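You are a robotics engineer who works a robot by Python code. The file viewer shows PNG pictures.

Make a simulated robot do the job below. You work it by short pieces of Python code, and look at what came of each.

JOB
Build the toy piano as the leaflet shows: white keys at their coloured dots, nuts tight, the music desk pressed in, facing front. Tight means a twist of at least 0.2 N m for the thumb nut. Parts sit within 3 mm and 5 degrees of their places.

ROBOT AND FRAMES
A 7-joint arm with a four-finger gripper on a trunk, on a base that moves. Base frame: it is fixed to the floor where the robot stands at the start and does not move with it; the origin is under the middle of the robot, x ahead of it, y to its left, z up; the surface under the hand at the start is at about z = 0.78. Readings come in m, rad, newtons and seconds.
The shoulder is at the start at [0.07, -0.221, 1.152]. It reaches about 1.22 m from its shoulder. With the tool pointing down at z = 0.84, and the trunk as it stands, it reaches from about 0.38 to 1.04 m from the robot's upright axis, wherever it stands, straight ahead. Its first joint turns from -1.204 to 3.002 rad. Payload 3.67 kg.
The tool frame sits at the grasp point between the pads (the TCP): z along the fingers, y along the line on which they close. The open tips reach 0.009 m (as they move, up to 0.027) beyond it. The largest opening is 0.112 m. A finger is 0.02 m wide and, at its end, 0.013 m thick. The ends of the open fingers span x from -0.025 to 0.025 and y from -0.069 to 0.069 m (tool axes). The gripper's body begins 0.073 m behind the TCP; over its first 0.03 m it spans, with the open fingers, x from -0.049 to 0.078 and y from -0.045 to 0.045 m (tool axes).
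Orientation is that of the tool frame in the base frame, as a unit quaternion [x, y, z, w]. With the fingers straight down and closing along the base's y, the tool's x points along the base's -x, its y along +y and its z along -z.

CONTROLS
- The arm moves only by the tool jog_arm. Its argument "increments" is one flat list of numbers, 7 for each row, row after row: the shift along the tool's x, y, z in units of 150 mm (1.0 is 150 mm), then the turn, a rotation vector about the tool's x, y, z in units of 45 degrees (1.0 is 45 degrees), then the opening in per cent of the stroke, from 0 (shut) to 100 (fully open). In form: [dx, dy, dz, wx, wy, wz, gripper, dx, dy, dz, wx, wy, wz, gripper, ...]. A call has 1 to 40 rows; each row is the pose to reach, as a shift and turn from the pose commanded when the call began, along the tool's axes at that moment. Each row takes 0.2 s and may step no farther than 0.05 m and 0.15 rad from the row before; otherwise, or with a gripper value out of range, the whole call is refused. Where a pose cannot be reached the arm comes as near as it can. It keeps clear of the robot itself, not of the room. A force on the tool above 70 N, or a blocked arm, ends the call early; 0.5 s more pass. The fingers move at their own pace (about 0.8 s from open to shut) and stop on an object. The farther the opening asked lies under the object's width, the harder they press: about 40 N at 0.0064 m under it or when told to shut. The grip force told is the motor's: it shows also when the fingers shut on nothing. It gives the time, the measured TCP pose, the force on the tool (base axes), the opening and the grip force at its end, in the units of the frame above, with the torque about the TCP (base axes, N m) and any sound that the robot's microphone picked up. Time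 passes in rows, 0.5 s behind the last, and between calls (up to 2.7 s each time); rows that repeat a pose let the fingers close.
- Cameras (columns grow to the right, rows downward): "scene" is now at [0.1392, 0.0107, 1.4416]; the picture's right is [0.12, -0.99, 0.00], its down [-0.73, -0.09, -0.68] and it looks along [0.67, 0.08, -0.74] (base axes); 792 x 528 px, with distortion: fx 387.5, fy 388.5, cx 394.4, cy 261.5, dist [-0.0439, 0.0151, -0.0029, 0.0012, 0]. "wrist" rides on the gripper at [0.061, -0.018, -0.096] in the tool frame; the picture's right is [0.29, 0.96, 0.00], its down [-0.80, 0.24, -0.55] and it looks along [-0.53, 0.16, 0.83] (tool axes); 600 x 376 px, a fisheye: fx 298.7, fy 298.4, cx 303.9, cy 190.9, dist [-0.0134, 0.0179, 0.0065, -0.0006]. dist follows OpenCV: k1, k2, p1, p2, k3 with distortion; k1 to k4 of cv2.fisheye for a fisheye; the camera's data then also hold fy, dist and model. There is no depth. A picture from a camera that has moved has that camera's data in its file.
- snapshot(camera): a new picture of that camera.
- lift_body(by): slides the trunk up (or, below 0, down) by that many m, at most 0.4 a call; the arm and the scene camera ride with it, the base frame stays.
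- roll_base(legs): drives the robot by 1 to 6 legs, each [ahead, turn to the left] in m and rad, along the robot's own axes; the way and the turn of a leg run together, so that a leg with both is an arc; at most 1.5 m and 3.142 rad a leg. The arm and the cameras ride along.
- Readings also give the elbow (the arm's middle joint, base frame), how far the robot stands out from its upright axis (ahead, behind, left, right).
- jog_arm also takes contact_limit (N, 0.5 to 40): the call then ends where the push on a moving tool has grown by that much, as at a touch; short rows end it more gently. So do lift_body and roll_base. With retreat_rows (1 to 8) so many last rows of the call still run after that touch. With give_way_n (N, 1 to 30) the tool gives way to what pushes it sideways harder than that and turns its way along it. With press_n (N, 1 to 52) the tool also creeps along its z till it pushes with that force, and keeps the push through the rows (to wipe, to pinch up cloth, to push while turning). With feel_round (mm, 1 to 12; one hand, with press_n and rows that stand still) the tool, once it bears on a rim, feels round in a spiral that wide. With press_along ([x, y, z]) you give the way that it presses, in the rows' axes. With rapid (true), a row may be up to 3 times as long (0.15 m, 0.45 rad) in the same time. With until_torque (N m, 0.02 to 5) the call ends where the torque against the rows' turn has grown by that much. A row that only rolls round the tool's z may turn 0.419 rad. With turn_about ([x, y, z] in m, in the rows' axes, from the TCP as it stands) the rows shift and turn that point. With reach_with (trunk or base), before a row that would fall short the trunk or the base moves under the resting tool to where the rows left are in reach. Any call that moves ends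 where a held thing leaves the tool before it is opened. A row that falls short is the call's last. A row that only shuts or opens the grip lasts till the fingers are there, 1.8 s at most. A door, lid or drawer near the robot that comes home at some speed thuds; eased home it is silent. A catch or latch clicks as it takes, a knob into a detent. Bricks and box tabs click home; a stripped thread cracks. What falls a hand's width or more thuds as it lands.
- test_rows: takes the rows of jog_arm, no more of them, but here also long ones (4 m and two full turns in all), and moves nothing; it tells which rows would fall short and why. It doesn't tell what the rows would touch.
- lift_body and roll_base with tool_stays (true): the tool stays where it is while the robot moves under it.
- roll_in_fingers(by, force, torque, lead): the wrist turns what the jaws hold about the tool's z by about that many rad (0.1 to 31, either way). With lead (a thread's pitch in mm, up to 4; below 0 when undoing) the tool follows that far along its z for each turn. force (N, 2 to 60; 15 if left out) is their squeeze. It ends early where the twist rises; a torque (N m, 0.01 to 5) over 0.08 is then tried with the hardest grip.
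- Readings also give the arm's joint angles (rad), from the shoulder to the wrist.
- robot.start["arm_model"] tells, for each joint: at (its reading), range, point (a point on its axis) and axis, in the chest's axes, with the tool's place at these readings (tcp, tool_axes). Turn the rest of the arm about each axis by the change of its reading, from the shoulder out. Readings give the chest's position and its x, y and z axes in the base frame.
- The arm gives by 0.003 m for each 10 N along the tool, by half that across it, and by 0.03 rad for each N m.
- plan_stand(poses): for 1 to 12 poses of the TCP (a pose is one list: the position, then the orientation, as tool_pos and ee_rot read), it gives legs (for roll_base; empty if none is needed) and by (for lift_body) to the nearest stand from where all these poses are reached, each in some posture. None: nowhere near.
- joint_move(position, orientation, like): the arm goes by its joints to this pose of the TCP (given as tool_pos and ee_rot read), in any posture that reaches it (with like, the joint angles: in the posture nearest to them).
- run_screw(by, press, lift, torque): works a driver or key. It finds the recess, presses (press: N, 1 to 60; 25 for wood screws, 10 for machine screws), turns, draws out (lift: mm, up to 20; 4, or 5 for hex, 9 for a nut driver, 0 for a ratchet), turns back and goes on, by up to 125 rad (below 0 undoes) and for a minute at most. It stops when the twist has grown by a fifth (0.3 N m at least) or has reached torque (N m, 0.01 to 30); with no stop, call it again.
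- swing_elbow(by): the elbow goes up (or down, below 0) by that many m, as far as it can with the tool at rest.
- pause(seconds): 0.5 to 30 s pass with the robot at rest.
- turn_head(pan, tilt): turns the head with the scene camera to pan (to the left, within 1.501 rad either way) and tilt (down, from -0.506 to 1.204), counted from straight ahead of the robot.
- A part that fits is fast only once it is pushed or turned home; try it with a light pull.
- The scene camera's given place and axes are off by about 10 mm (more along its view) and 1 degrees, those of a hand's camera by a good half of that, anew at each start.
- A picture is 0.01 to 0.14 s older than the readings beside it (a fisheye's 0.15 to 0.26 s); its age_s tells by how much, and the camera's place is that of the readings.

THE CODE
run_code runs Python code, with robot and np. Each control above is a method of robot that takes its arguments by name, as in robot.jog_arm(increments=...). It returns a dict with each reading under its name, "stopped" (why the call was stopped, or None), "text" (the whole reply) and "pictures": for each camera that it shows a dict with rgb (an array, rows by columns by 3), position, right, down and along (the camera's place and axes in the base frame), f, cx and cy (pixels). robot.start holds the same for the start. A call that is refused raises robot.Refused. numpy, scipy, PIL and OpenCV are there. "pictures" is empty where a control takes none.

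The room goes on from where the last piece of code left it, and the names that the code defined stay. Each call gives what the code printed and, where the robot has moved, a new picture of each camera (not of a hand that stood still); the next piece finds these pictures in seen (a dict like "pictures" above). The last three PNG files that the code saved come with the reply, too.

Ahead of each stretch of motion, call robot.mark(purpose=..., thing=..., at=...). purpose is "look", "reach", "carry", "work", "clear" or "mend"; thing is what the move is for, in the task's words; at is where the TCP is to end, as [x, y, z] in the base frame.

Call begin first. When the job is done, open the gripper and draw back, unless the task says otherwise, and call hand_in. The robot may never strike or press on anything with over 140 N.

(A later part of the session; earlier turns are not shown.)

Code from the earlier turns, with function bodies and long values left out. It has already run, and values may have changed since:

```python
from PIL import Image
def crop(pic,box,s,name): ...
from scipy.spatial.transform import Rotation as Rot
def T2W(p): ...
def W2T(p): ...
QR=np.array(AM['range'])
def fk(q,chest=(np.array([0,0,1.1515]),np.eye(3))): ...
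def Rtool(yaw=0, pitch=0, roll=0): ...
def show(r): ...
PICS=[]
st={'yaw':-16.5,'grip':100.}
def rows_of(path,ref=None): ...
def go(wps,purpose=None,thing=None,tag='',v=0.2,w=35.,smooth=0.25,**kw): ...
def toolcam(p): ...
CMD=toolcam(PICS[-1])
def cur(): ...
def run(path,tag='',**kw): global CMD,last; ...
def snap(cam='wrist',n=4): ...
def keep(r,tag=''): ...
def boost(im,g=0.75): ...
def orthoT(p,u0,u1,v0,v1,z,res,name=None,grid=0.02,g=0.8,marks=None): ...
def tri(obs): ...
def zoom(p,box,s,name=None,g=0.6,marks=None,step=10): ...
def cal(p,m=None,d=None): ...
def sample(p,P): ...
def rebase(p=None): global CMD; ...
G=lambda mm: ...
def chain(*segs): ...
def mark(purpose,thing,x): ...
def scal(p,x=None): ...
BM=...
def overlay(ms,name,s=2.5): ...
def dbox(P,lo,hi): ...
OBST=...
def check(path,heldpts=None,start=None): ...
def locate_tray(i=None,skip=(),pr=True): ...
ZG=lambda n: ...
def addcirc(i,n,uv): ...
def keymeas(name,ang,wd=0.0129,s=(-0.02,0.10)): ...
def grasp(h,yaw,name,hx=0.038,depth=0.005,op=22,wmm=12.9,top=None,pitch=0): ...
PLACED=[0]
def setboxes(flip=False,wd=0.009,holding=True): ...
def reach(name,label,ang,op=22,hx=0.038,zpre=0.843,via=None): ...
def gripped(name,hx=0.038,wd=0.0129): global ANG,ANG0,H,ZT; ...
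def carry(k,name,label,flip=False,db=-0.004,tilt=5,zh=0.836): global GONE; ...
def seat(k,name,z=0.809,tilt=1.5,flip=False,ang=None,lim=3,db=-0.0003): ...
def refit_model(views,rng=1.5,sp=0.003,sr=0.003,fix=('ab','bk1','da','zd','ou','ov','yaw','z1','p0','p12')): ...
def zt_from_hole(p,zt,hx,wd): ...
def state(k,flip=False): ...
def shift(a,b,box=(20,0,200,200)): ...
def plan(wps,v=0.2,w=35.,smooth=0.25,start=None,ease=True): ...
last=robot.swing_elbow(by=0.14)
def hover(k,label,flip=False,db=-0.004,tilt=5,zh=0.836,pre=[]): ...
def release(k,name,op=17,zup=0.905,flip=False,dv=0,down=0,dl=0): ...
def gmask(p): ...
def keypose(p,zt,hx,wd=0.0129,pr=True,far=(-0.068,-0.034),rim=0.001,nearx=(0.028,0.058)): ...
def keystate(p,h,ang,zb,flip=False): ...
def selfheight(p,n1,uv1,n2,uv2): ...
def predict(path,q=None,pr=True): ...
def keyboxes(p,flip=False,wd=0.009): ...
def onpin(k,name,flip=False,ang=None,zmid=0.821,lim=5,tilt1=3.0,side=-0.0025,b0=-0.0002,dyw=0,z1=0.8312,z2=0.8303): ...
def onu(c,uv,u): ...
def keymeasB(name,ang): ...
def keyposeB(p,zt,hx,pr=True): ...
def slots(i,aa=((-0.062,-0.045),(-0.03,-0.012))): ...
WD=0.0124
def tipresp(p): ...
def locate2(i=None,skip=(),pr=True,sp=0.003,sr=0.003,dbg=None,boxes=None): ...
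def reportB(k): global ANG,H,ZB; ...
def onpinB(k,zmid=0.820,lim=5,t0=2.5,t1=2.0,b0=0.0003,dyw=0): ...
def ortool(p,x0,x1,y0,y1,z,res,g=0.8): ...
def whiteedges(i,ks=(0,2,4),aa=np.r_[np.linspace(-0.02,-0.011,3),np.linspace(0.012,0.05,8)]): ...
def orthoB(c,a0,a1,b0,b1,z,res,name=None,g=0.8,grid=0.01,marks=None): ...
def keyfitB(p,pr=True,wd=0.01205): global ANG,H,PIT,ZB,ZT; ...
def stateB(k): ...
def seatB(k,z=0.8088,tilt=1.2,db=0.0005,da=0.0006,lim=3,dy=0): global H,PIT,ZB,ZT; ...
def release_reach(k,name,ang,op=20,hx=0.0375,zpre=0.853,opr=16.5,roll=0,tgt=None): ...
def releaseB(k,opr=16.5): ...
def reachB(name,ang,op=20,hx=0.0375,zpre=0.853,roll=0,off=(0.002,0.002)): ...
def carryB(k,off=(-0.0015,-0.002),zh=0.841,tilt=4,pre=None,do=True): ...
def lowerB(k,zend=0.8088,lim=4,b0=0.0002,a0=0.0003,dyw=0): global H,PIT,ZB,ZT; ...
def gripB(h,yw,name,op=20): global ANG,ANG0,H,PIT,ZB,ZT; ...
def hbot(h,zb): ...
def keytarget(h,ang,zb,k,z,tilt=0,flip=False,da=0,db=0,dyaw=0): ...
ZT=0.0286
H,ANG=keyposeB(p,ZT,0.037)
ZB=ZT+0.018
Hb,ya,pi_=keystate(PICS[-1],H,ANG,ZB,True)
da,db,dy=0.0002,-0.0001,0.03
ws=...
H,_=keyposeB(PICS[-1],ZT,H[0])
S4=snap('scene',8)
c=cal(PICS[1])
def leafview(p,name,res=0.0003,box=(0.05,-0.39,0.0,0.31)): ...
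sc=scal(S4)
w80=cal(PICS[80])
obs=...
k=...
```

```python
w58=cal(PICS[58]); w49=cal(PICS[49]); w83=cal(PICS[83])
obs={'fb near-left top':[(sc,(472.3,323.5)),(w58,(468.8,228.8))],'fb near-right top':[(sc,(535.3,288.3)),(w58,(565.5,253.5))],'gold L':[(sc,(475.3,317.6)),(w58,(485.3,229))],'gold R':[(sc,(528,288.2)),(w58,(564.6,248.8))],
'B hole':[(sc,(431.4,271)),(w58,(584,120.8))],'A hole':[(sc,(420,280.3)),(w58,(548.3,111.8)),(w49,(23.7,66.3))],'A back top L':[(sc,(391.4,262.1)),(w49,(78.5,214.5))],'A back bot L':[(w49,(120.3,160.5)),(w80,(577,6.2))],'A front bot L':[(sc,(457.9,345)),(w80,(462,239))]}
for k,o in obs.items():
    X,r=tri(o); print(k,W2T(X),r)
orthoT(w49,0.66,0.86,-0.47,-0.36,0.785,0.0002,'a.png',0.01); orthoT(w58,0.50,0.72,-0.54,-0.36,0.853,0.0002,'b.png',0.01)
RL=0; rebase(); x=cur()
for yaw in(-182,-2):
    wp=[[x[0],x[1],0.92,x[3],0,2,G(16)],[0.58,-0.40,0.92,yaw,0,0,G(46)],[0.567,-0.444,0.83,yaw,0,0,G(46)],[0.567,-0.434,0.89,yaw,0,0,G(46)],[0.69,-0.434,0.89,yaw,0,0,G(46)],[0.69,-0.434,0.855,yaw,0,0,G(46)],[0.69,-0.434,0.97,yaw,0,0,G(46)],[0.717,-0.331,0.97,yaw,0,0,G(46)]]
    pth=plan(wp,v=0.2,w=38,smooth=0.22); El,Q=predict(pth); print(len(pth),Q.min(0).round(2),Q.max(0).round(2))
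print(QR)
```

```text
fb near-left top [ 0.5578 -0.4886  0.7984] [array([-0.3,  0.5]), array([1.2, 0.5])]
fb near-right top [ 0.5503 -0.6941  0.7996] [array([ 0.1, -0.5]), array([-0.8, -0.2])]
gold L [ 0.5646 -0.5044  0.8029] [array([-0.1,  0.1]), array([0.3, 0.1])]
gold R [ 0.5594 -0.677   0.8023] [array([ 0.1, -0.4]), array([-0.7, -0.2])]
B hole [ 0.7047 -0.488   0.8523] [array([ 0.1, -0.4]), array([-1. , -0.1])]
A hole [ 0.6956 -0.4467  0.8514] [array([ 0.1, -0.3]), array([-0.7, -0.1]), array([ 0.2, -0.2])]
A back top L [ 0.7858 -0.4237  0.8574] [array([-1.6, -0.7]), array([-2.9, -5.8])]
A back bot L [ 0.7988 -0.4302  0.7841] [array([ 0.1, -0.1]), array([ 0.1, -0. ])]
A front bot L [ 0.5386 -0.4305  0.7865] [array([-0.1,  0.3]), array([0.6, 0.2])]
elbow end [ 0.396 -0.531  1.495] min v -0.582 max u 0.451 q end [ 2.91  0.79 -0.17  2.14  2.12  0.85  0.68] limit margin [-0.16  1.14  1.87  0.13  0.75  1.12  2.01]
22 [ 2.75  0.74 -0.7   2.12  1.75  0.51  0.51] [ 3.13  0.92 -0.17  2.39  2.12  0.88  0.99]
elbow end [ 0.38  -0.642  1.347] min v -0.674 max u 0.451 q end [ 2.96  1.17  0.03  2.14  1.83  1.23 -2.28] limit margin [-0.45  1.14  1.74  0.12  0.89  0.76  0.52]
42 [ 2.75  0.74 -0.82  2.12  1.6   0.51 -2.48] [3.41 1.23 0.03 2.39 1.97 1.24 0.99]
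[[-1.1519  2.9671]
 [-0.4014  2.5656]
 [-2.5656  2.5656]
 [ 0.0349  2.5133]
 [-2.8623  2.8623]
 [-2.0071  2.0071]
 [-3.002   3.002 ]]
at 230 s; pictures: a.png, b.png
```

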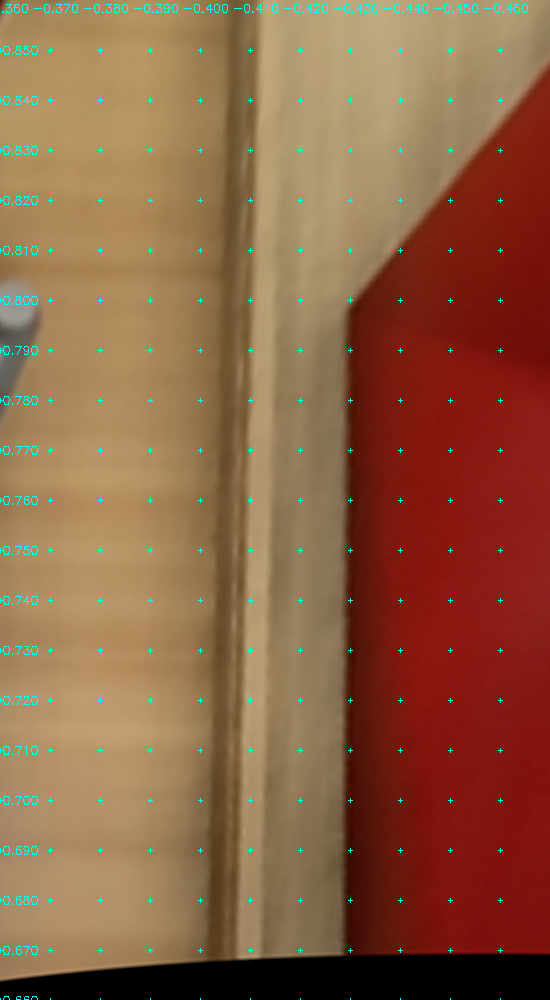

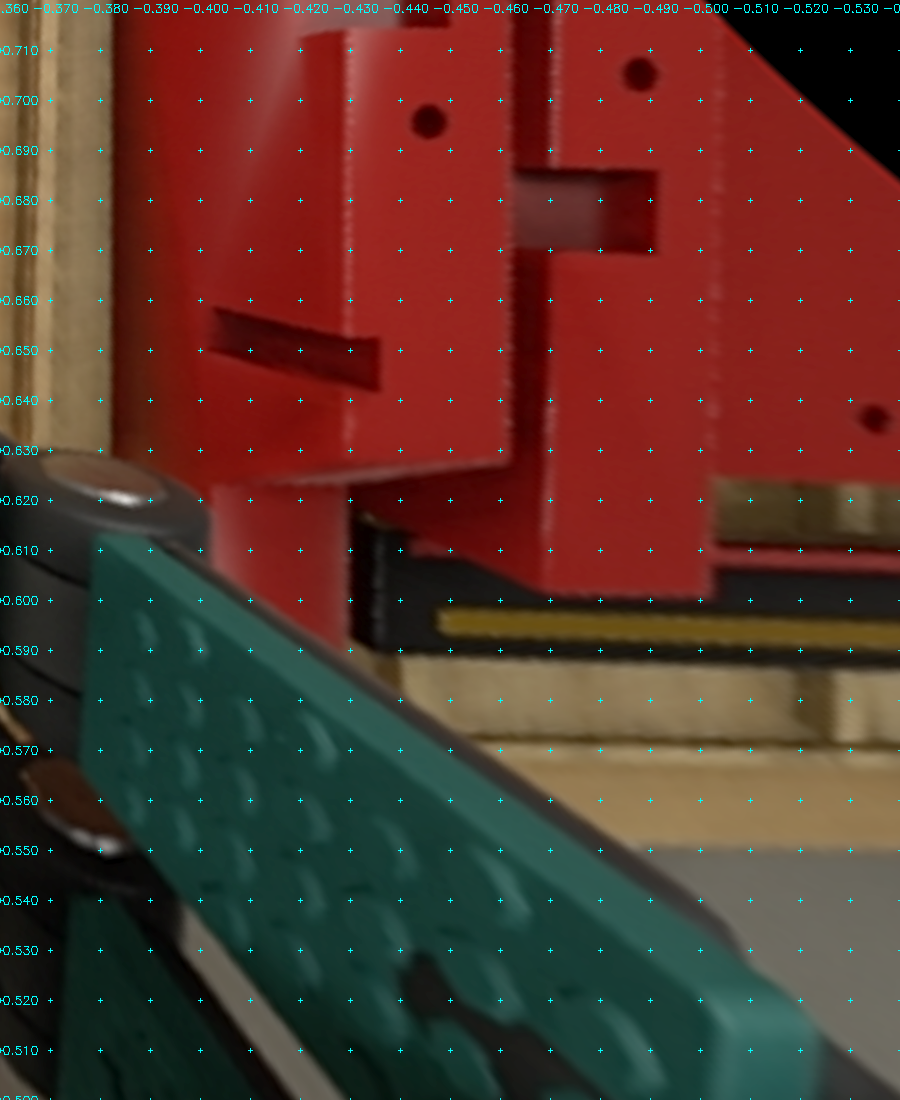

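```python
def simseq(seq,dz,q=None,start=None,pr=True):
    global predict
    q=np.array(last['joint angles'] if q is None else q,float); ch0=np.array(last['chest position']); Rc=np.array(last['chest axes']).T
    s=cur() if start is None else np.array(start,float); off=fk(np.array(last['joint angles']),(ch0,Rc))[0]-T2W(cur()[:3])
    def track(pth,q,dzs):
        El=[];Q=[]
        for x,d in zip(pth,dzs):
            ch=(ch0+T2W(d),Rc)
            for it in range(6):
                p,R,pts,ax=fk(q,ch); J=np.vstack([np.cross(ax,p-pts).T,ax.T]); e=np.r_[T2W(x[:3])+off-p,Rot.from_matrix(Rtool(*x[3:6])@R.T).as_rotvec()]
                q=q+0.6*J.T@np.linalg.solve(J@J.T+1e-5*np.eye(6),e)
            El.append(W2T(fk(q,ch)[2][3])); Q.append(q.copy())
        return np.array(El),np.array(Q)
    D=np.array([0,0,dz]) if np.isscalar(dz) else np.array(dz,float)
    El,Q=track([s]*12,q,np.linspace(0,1,12)[:,None]*D); q=Q[-1]
    for nm,wp in seq:
        pth=plan([list(w)+[20] for w in wp],v=0.2,w=38,start=s); El,Q=track(pth,q,[D]*len(pth)); q=Q[-1]; s=pth[-1]
        if pr: print('%-12s'%nm,'elbow',El[-1].round(2),'minv %.2f'%El[:,1].min(),'q',q.round(2),'margin',np.minimum(Q-QR[:,0],QR[:,1]-Q).min(0).round(2))
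    return q
seq=[('A low',[[0.636,-0.267,0.9,-182,0,0],[0.567,-0.444,0.88,-182,0,0],[0.567,-0.444,0.83,-182,0,0]]),
('A mid',[[0.567,-0.434,0.89,-182,0,0],[0.69,-0.434,0.89,-182,0,0],[0.69,-0.434,0.855,-182,0,0]]),
('A place',[[0.69,-0.434,0.97,-182,0,0],[0.717,-0.331,0.97,-182,0,0],[0.717,-0.331,0.865,-182,0,0]]),
('B grip',[[0.717,-0.331,0.93,-182,0,0],[0.705,-0.488,0.92,-182,0,0],[0.705,-0.488,0.855,-182,0,0]]),
('B place',[[0.70,-0.488,0.97,-182,0,0],[0.68,-0.3,0.98,-92,0,0],[0.726,-0.10,0.97,-2,0,0],[0.726,-0.10,0.865,-2,0,0]])]
fb1=[('fb grip+88',[[0.726,-0.10,0.94,-2,0,0],[0.57,-0.59,0.9,88,0,0],[0.57,-0.59,0.82,88,0,0]]),('fb place',[[0.57,-0.55,0.95,88,0,0],[0.6,-0.3,0.97,-92,0,0],[0.65,-0.215,0.92,-92,0,-88],[0.65,-0.215,0.87,-92,0,-88]])]
fb2=[('fb grip-92',[[0.726,-0.10,0.94,-2,0,0],[0.57,-0.59,0.9,-92,0,0],[0.57,-0.59,0.82,-92,0,0]]),('fb place',[[0.57,-0.55,0.95,-92,0,0],[0.6,-0.3,0.97,88,0,0],[0.65,-0.215,0.92,88,0,88],[0.65,-0.215,0.87,88,0,88]])]
for dz in(0.12,0.22):
    print(dz); simseq(seq+fb1,dz); simseq(seq+fb2,dz,pr=True)
```

```text
0.12
A low        elbow [ 0.48 -0.55  1.52] minv -0.55 q [ 2.57  0.9  -0.54  2.25  1.25  0.3   1.21] margin [0.36 1.05 1.98 0.19 1.34 1.65 1.58]
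A mid        elbow [ 0.51 -0.53  1.52] minv -0.54 q [ 2.5   0.86 -0.33  2.04  1.87  0.41  0.7 ] margin [0.34 1.1  1.99 0.22 0.97 1.57 1.8 ]
A place      elbow [ 0.57 -0.44  1.53] minv -0.54 q [ 2.37  0.68 -0.16  2.07  1.92  0.36  0.87] margin [0.19 1.08 2.16 0.38 0.83 1.42 2.13]
B grip       elbow [ 0.48 -0.57  1.5 ] minv -0.57 q [ 2.57  0.96 -0.37  1.95  1.93  0.5   0.53] margin [0.26 1.09 2.14 0.41 0.87 1.44 2.15]
B place      elbow [ 0.63 -0.4   1.46] minv -0.57 q [ 2.1   0.66  0.43  2.07  1.63  0.69 -1.71] margin [0.1  1.06 2.08 0.28 0.82 1.18 1.2 ]
fb grip+88   elbow [ 0.33 -0.66  1.46] minv -0.66 q [ 3.14  1.15 -0.98  2.03  1.63  0.53 -4.23] margin [-0.25  1.07  1.57  0.26  1.09  1.11 -1.3 ]
fb place     elbow [ 0.71 -0.16  1.27] minv -0.66 q [ 1.63  0.18 -0.08  2.34  3.27 -2.23 -1.42] margin [-0.28  0.51  1.59 -0.11 -0.41 -0.23 -1.27]
A low        elbow [ 0.48 -0.55  1.52] minv -0.55 q [ 2.57  0.9  -0.54  2.25  1.25  0.3   1.21] margin [0.36 1.05 1.98 0.19 1.34 1.65 1.58]
A mid        elbow [ 0.51 -0.53  1.52] minv -0.54 q [ 2.5   0.86 -0.33  2.04  1.87  0.41  0.7 ] margin [0.34 1.1  1.99 0.22 0.97 1.57 1.8 ]
A place      elbow [ 0.57 -0.44  1.53] minv -0.54 q [ 2.37  0.68 -0.16  2.07  1.92  0.36  0.87] margin [0.19 1.08 2.16 0.38 0.83 1.42 2.13]
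B grip       elbow [ 0.48 -0.57  1.5 ] minv -0.57 q [ 2.57  0.96 -0.37  1.95  1.93  0.5   0.53] margin [0.26 1.09 2.14 0.41 0.87 1.44 2.15]
B place      elbow [ 0.63 -0.4   1.46] minv -0.57 q [ 2.1   0.66  0.43  2.07  1.63  0.69 -1.71] margin [0.1  1.06 2.08 0.28 0.82 1.18 1.2 ]
fb grip-92   elbow [ 0.35 -0.65  1.47] minv -0.65 q [ 3.02  1.11 -0.92  2.03  1.68  0.47 -1.1 ] margin [-0.17  1.07  1.61  0.26  1.04  1.19  1.24]
fb place     elbow [ 0.23 -0.63  0.99] minv -0.69 q [ 2.79  2.13 -0.54  2.34 -1.05  1.21 -2.98] margin [-0.24  0.44  1.64 -0.11  1.    0.67 -0.52]
0.22
A low        elbow [ 0.51 -0.58  1.51] minv -0.58 q [ 2.29  1.04 -0.33  2.13  0.98  0.36  1.43] margin [0.59 1.2  2.15 0.29 1.67 1.57 1.39]
A mid        elbow [ 0.66 -0.32  1.55] minv -0.58 q [ 2.03  0.45 -0.44  1.94  1.35 -0.21  1.5 ] margin [0.59 0.83 2.09 0.33 1.51 1.66 1.48]
A place      elbow [ 0.67 -0.22  1.56] minv -0.31 q [ 2.02  0.26 -0.36  1.98  1.41 -0.22  1.64] margin [0.8  0.53 1.96 0.44 1.45 1.61 1.21]
B grip       elbow [ 0.67 -0.32  1.53] minv -0.32 q [ 1.98  0.43 -0.53  1.86  1.27 -0.34  1.58] margin [0.86 0.59 1.96 0.48 1.47 1.61 1.26]
B place      elbow [ 0.66 -0.11  1.57] minv -0.31 q [ 2.02  0.06 -0.04  1.97  0.09 -0.05  0.12] margin [0.66 0.45 1.88 0.33 1.61 1.55 1.35]
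fb grip+88   elbow [ 0.52 -0.57  1.52] minv -0.58 q [ 2.28  0.99 -0.56  1.91 -1.2  -0.06 -1.17] margin [0.42 0.46 1.85 0.34 1.66 1.85 1.78]
fb place     elbow [ 0.63 -0.44  1.25] minv -0.57 q [ 1.33  0.76  0.4   2.14 -0.57  2.07  0.98] margin [ 0.35  0.85  1.82  0.02  1.67 -0.06  1.81]
A low        elbow [ 0.51 -0.58  1.51] minv -0.58 q [ 2.29  1.04 -0.33  2.13  0.98  0.36  1.43] margin [0.59 1.2  2.15 0.29 1.67 1.57 1.39]
A mid        elbow [ 0.66 -0.32  1.55] minv -0.58 q [ 2.03  0.45 -0.44  1.94  1.35 -0.21  1.5 ] margin [0.59 0.83 2.09 0.33 1.51 1.66 1.48]
A place      elbow [ 0.67 -0.22  1.56] minv -0.31 q [ 2.02  0.26 -0.36  1.98  1.41 -0.22  1.64] margin [0.8  0.53 1.96 0.44 1.45 1.61 1.21]
B grip       elbow [ 0.67 -0.32  1.53] minv -0.32 q [ 1.98  0.43 -0.53  1.86  1.27 -0.34  1.58] margin [0.86 0.59 1.96 0.48 1.47 1.61 1.26]
B place      elbow [ 0.66 -0.11  1.57] minv -0.31 q [ 2.02  0.06 -0.04  1.97  0.09 -0.05  0.12] margin [0.66 0.45 1.88 0.33 1.61 1.55 1.35]
fb grip-92   elbow [ 0.54 -0.55  1.52] minv -0.55 q [ 2.22  0.94 -0.56  1.92  0.39 -0.02  0.42] margin [0.58 0.46 1.87 0.34 2.47 1.9  2.58]
fb place     elbow [ 0.68 -0.07  1.26] minv -0.55 q [ 1.43  0.   -0.15  2.14  0.37  2.16 -1.19] margin [ 0.49  0.34  1.83  0.02  2.01 -0.16  1.81]
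at 230 s; pictures: none, as the robot has not moved
```

```python
rebase(); x=cur()
pth=chain(('grip',G(15.5),1),([[x[0],x[1]-0.001,x[2]+0.018,None,None,None,G(15.5)]],dict(v=0.06,smooth=0.1)))
mark('clear','black key',[x[0],x[1],x[2]+0.138]); last=robot.jog_arm(increments=rows_of(pth,CMD)); show(last); st['grip']=G(15.5); PLACED.append(10)
last=robot.lift_body(by=0.12); show(last); p=keep(last,'keys done'); CMD=toolcam(p); p['cmd']=None
setboxes(True,holding=False); ms=locate2(); overlay(ms,'a.png'); S5=snap('scene',8); crop(S5,(230,200,600,500),4,'b.png')
orthoB(cal(PICS[-1]),-0.13,0.08,-0.14,0.14,0.8244,0.0002,'c.png');
```

```text
stopped: None | t 230.9 | T [ 0.6349 -0.2683  0.8744] | F [-0.2, 0.3, -0.6] M [0.0, 0.0, 0.04] | w 0.0155 0.0
  q [2.766, 0.763, -0.201, 2.356, 1.862, 0.506, 0.981] elbowT [ 0.446 -0.508  1.485] []
stopped: None | t 232.9 | T [ 0.6338 -0.2685  0.9939] | F [0.7, -0.4, 0.1] M [-0.02, -0.02, 0.02] | w 0.0155 0.0
  q [2.766, 0.759, -0.202, 2.356, 1.868, 0.503, 0.976] elbowT [ 0.446 -0.505  1.606] []
located2: edges 48 tips [np.int64(0), np.int64(1), np.int64(6), np.int64(8), np.int64(9), np.int64(10), np.int64(11), np.int64(12)] mad 0.08 tip res [1.7 1.6 0.4 0.2 0.5 0.3 0.  0.3] 
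  true [ 0.6354 -0.2686  0.9941] [-182.04   -1.48    6.14] d [ 0.8 -1.9  2.1] [0.07 0.06 0.03] true-cmd [ 0.8 -1.9  2.1]
at 233 s; pictures: scene, wrist, a.png, b.png, c.png
```

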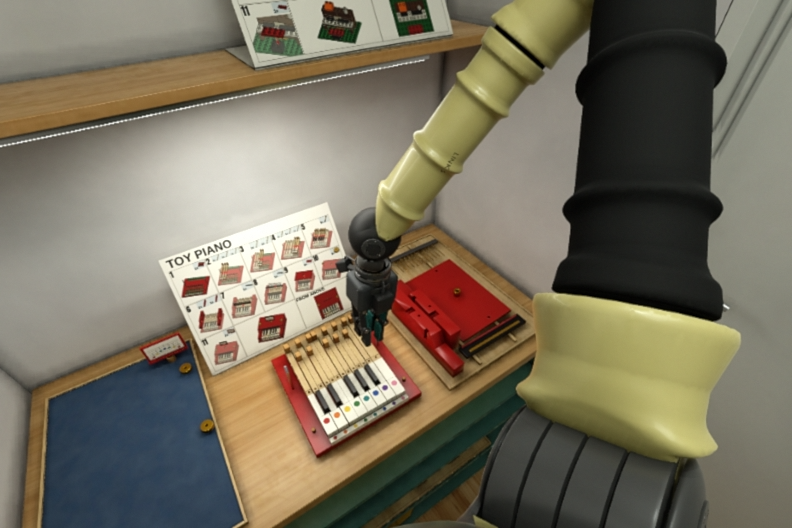

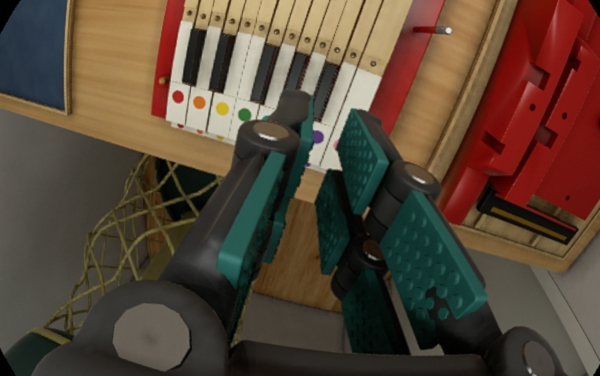

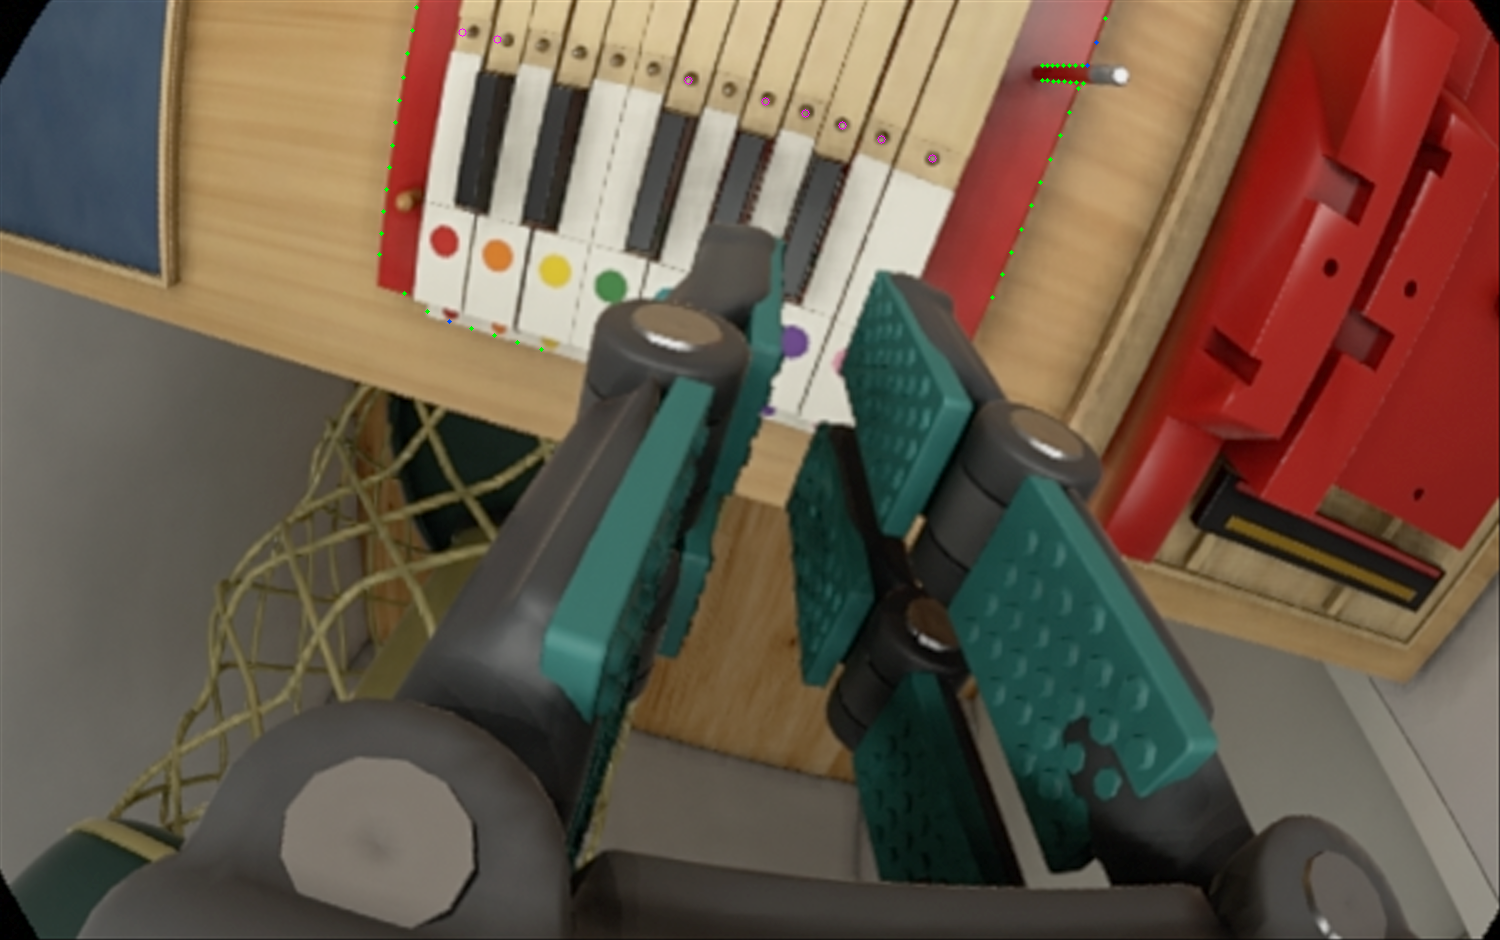

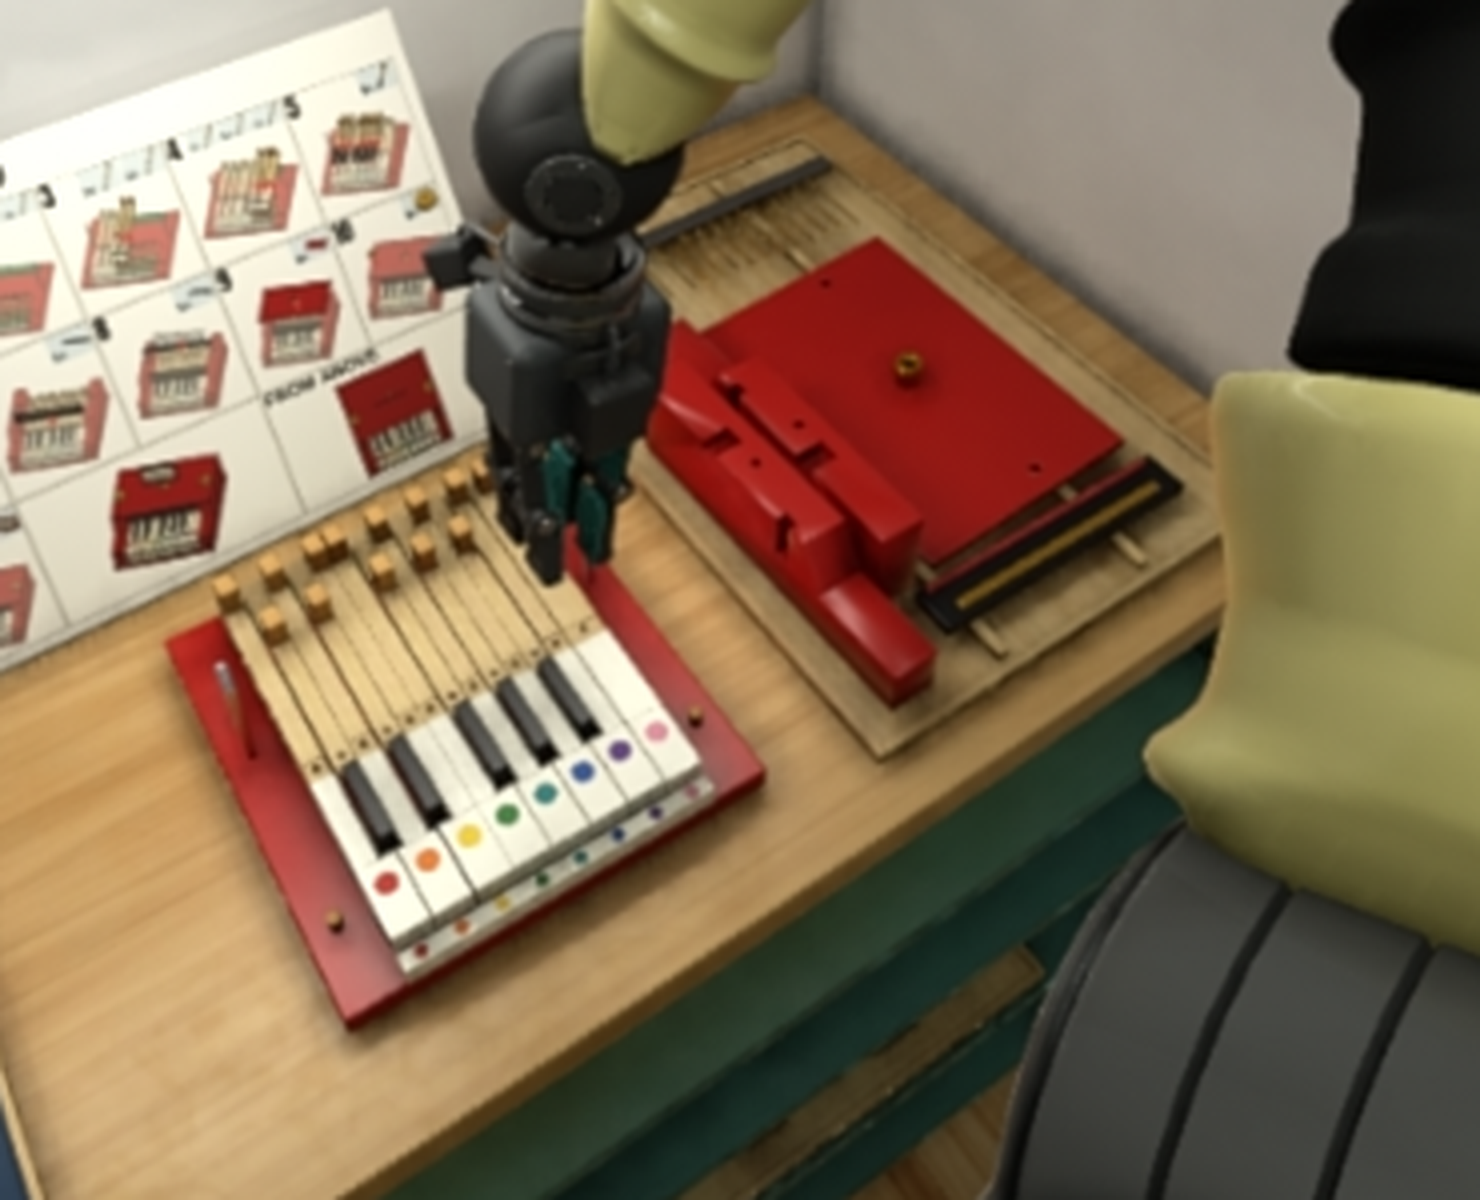

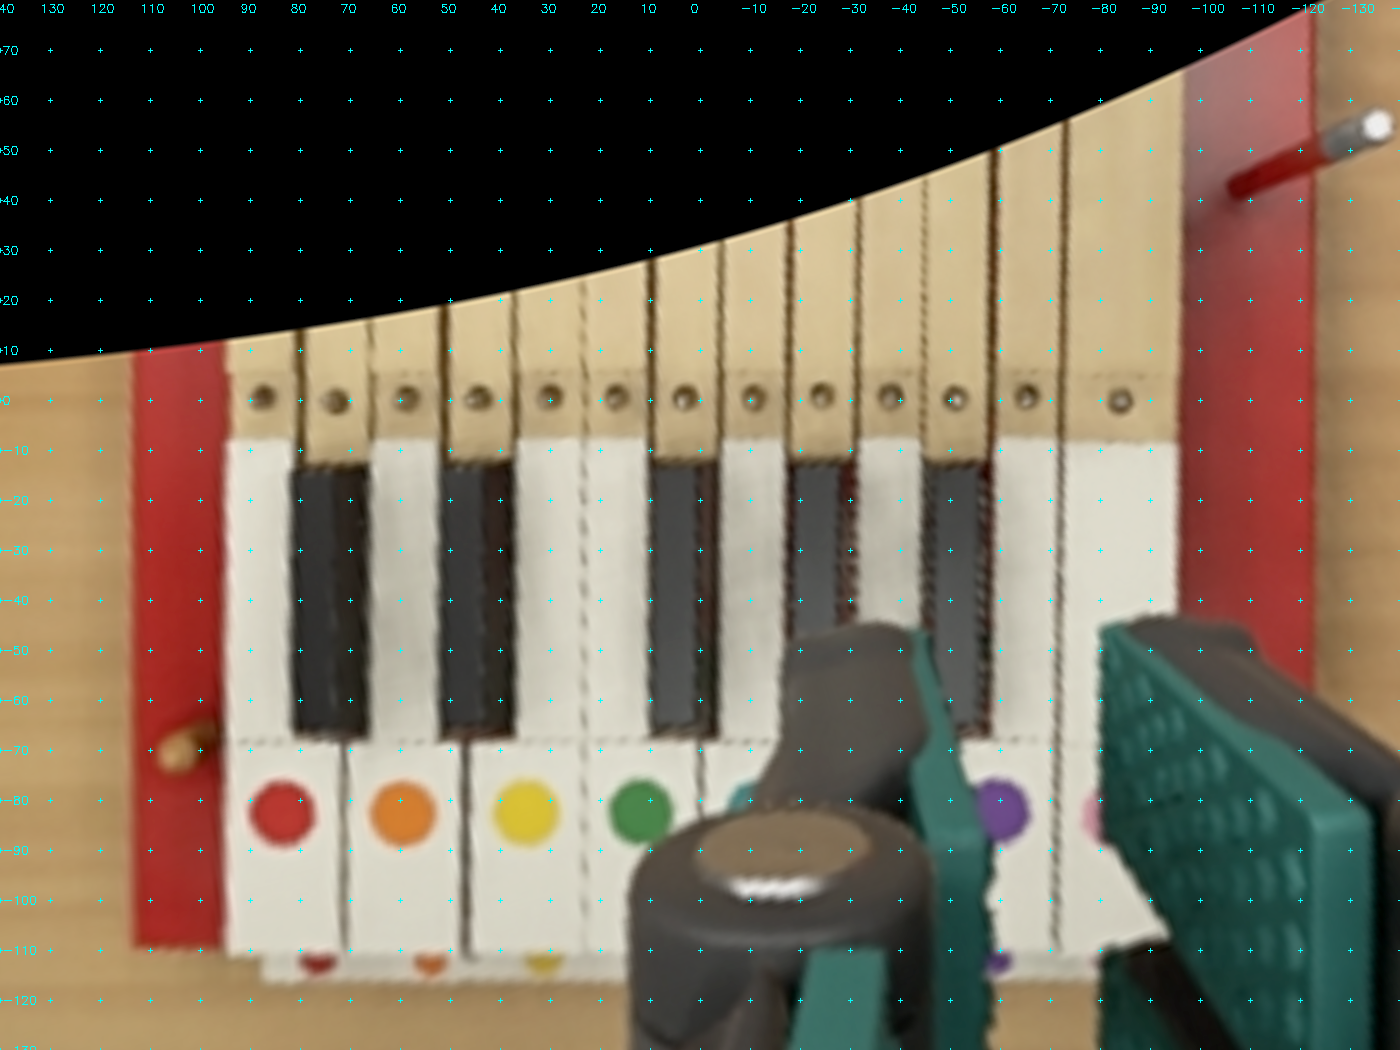

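```python
rebase(); x=cur()
OBST['cheekB']=lambda P:dbox(P,(0.600,-0.505,0.78),(0.87,-0.469,0.853))
OBST['cheekAt']=lambda P:dbox(P,(0.612,-0.462,0.78),(0.80,-0.429,0.853))
wp=[[0.575,-0.42,0.92,-180.5,0,1,G(43)],[0.562,-0.4445,0.885,-180.3,0,0,G(43)],[0.562,-0.4445,0.858,-180.3,0,0,G(43),0.08]]
pth=plan(wp,v=0.18,w=38,smooth=0.22); check(pth); El,Q=predict(pth)
mark('reach','right cheek',pth[-1]); run(pth,'A low pre')
c=cal(PICS[-1]); zoom(PICS[-1],(0,0,600,376),2.5,'a.png',0.7,None,0); orthoT(c,0.52,0.66,-0.52,-0.39,0.819,0.00014,'b.png',0.01);
```

```text
rows 11 clearance mm: {'hand-cheekB': (12, 7.7), 'hand-cheekAt': (24, 7.5)}
elbow end [ 0.447 -0.57   1.53 ] min v -0.570 max u 0.447 q end [ 2.7   0.91 -0.6   2.28  1.36  0.37  1.05] limit margin [0.16 1.17 1.95 0.15 1.01 1.51 1.95]
stopped: None | t 235.3 | T [ 0.5604 -0.4438  0.8594] | F [-0.2, -0.3, -0.5] M [0.04, -0.03, 0.0] | w 0.0427 0.1
  q [2.639, 0.853, -0.588, 2.281, 1.349, 0.298, 1.101] elbowT [ 0.469 -0.54   1.545] []
  # 86 cam-derived T [ 0.5603 -0.4438  0.8588] [-180.5     0.31   -0.22] | minus cmd mm [-1.7  0.7  0.8] read-cmd [-1.6  0.7  1.4]
at 235 s; pictures: scene, wrist, a.png, b.png
```

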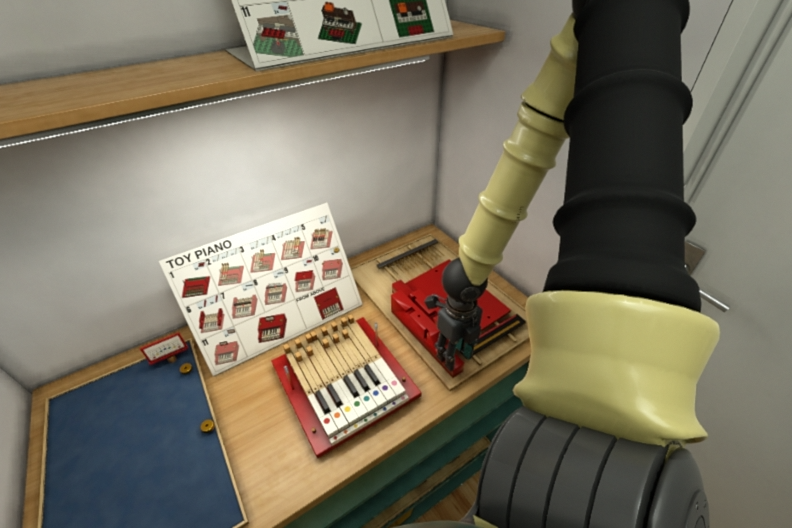

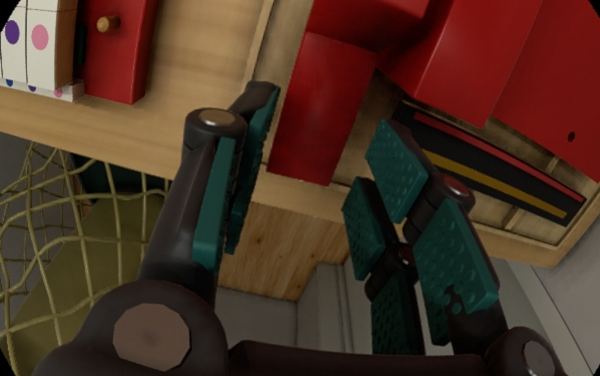

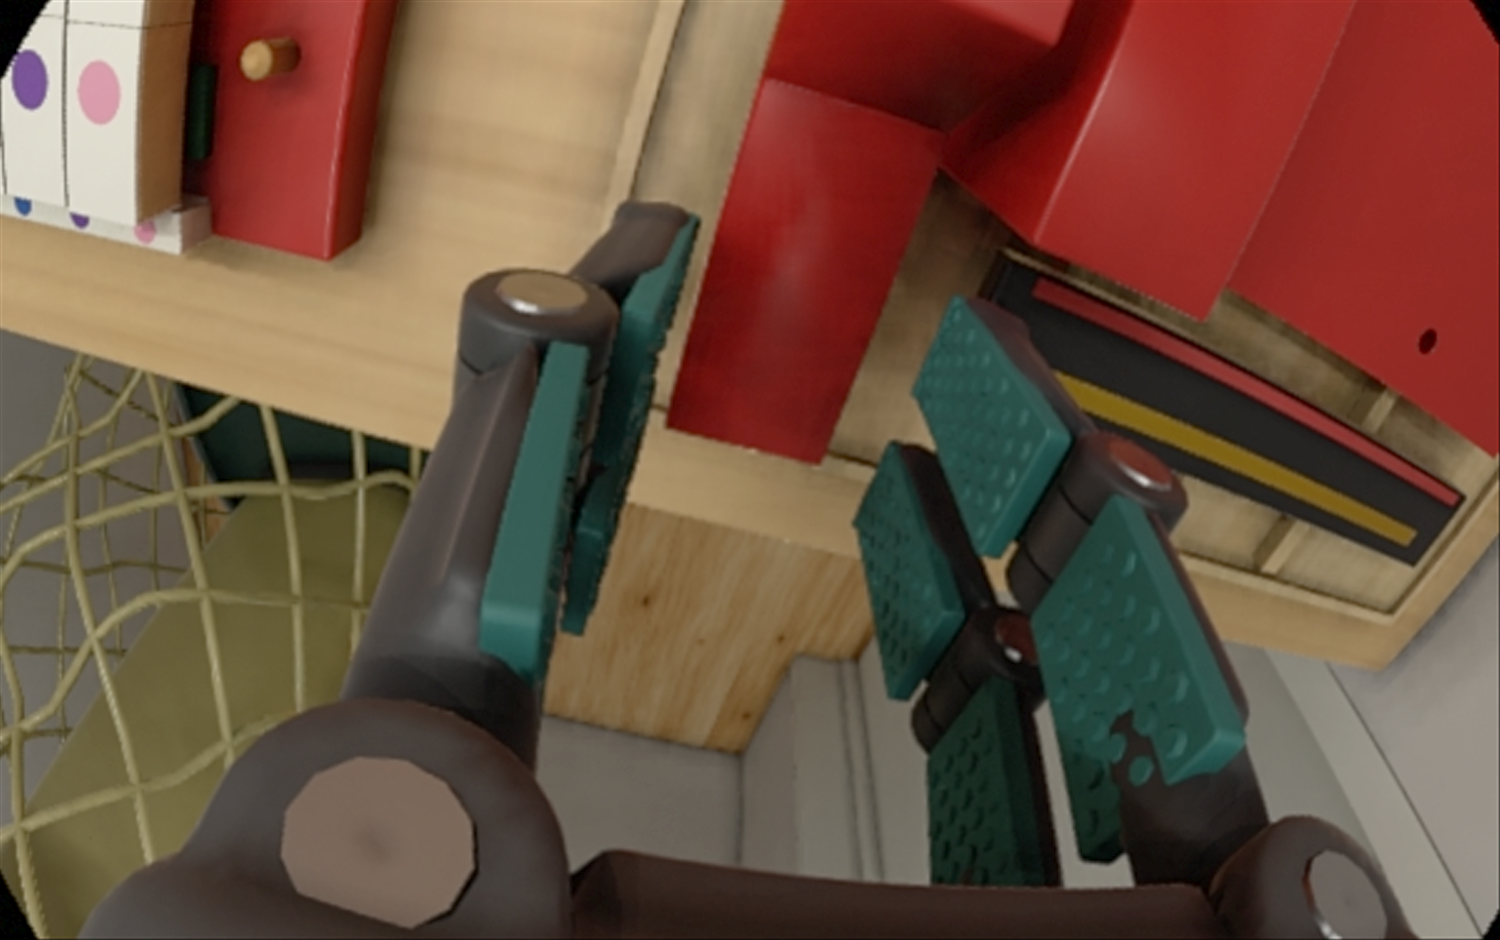

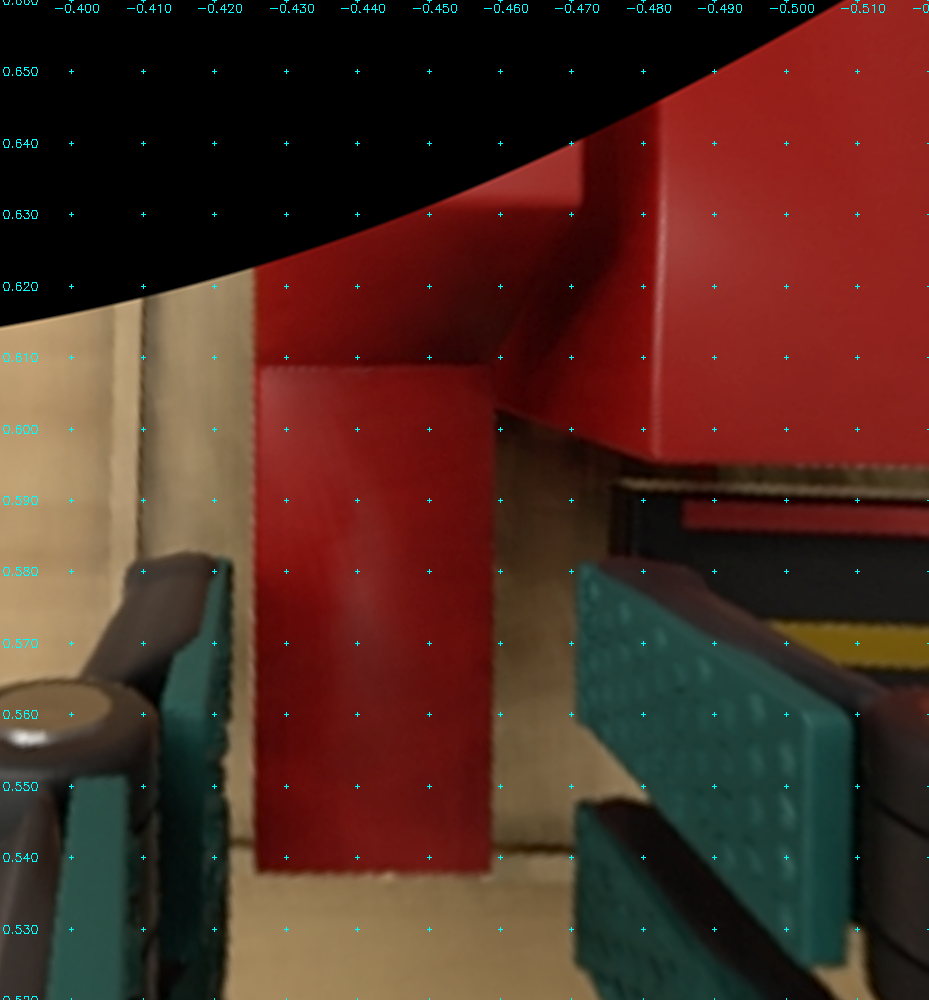

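```python
PICS[-1]['d']=np.zeros(6); rebase(); x=cur(); yw=-180.3
g=[0.563,-0.4424,0.827,yw,0,0]
p1=chain(([[g[0],g[1],0.85,yw,0,0,G(43)],g+[G(43)]],dict(v=0.06,smooth=0.12)),('grip',G(24),2))
mark('reach','right cheek',p1[-1]); run(p1,'A low grip')
x=cur(); go([[x[0],x[1]+0.0135,x[2]+0.0008,yw-0.2,0,0,None]],'work','right cheek, away from the other cheek',tag='A slid',v=0.025,smooth=0.12,contact_limit=12)
c=cal(PICS[-1]); orthoT(c,0.52,0.66,-0.52,-0.39,0.819,0.00014,'b.png',0.01); crop(snap('scene'),(370,250,540,400),7,'a.png')
```

```text
stopped: None | t 237.2 | T [ 0.5641 -0.4439  0.8273] | F [-0.5, 0.8, -0.1] M [-0.05, 0.13, 0.01] | w 0.0332 36.3
  q [2.615, 0.956, -0.548, 2.251, 1.22, 0.365, 1.187] elbowT [ 0.464 -0.577  1.503] ['mean force: [-0.49, -0.13, 1.24]']
  # 87 cam-derived T [ 0.5615 -0.4421  0.8273] [-180.46   -0.47   -0.14] | minus cmd mm [-1.5  0.3  0.3] read-cmd [ 1.1 -1.5  0.3]
stopped: None | t 238.4 | T [ 0.5638 -0.4301  0.8267] | F [0.3, 0.2, 0.8] M [-0.09, 0.3, -0.05] | w 0.0332 36.7
  q [2.606, 0.965, -0.515, 2.265, 1.21, 0.398, 1.213] elbowT [ 0.464 -0.578  1.496] []
  # 88 cam-derived T [ 0.5608 -0.4292  0.8274] [-180.52   -0.26   -0.1 ] | minus cmd mm [-2.2 -0.3 -0.4] read-cmd [ 0.8 -1.2 -1.1]
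at 238 s; pictures: scene, wrist, b.png, a.png
```

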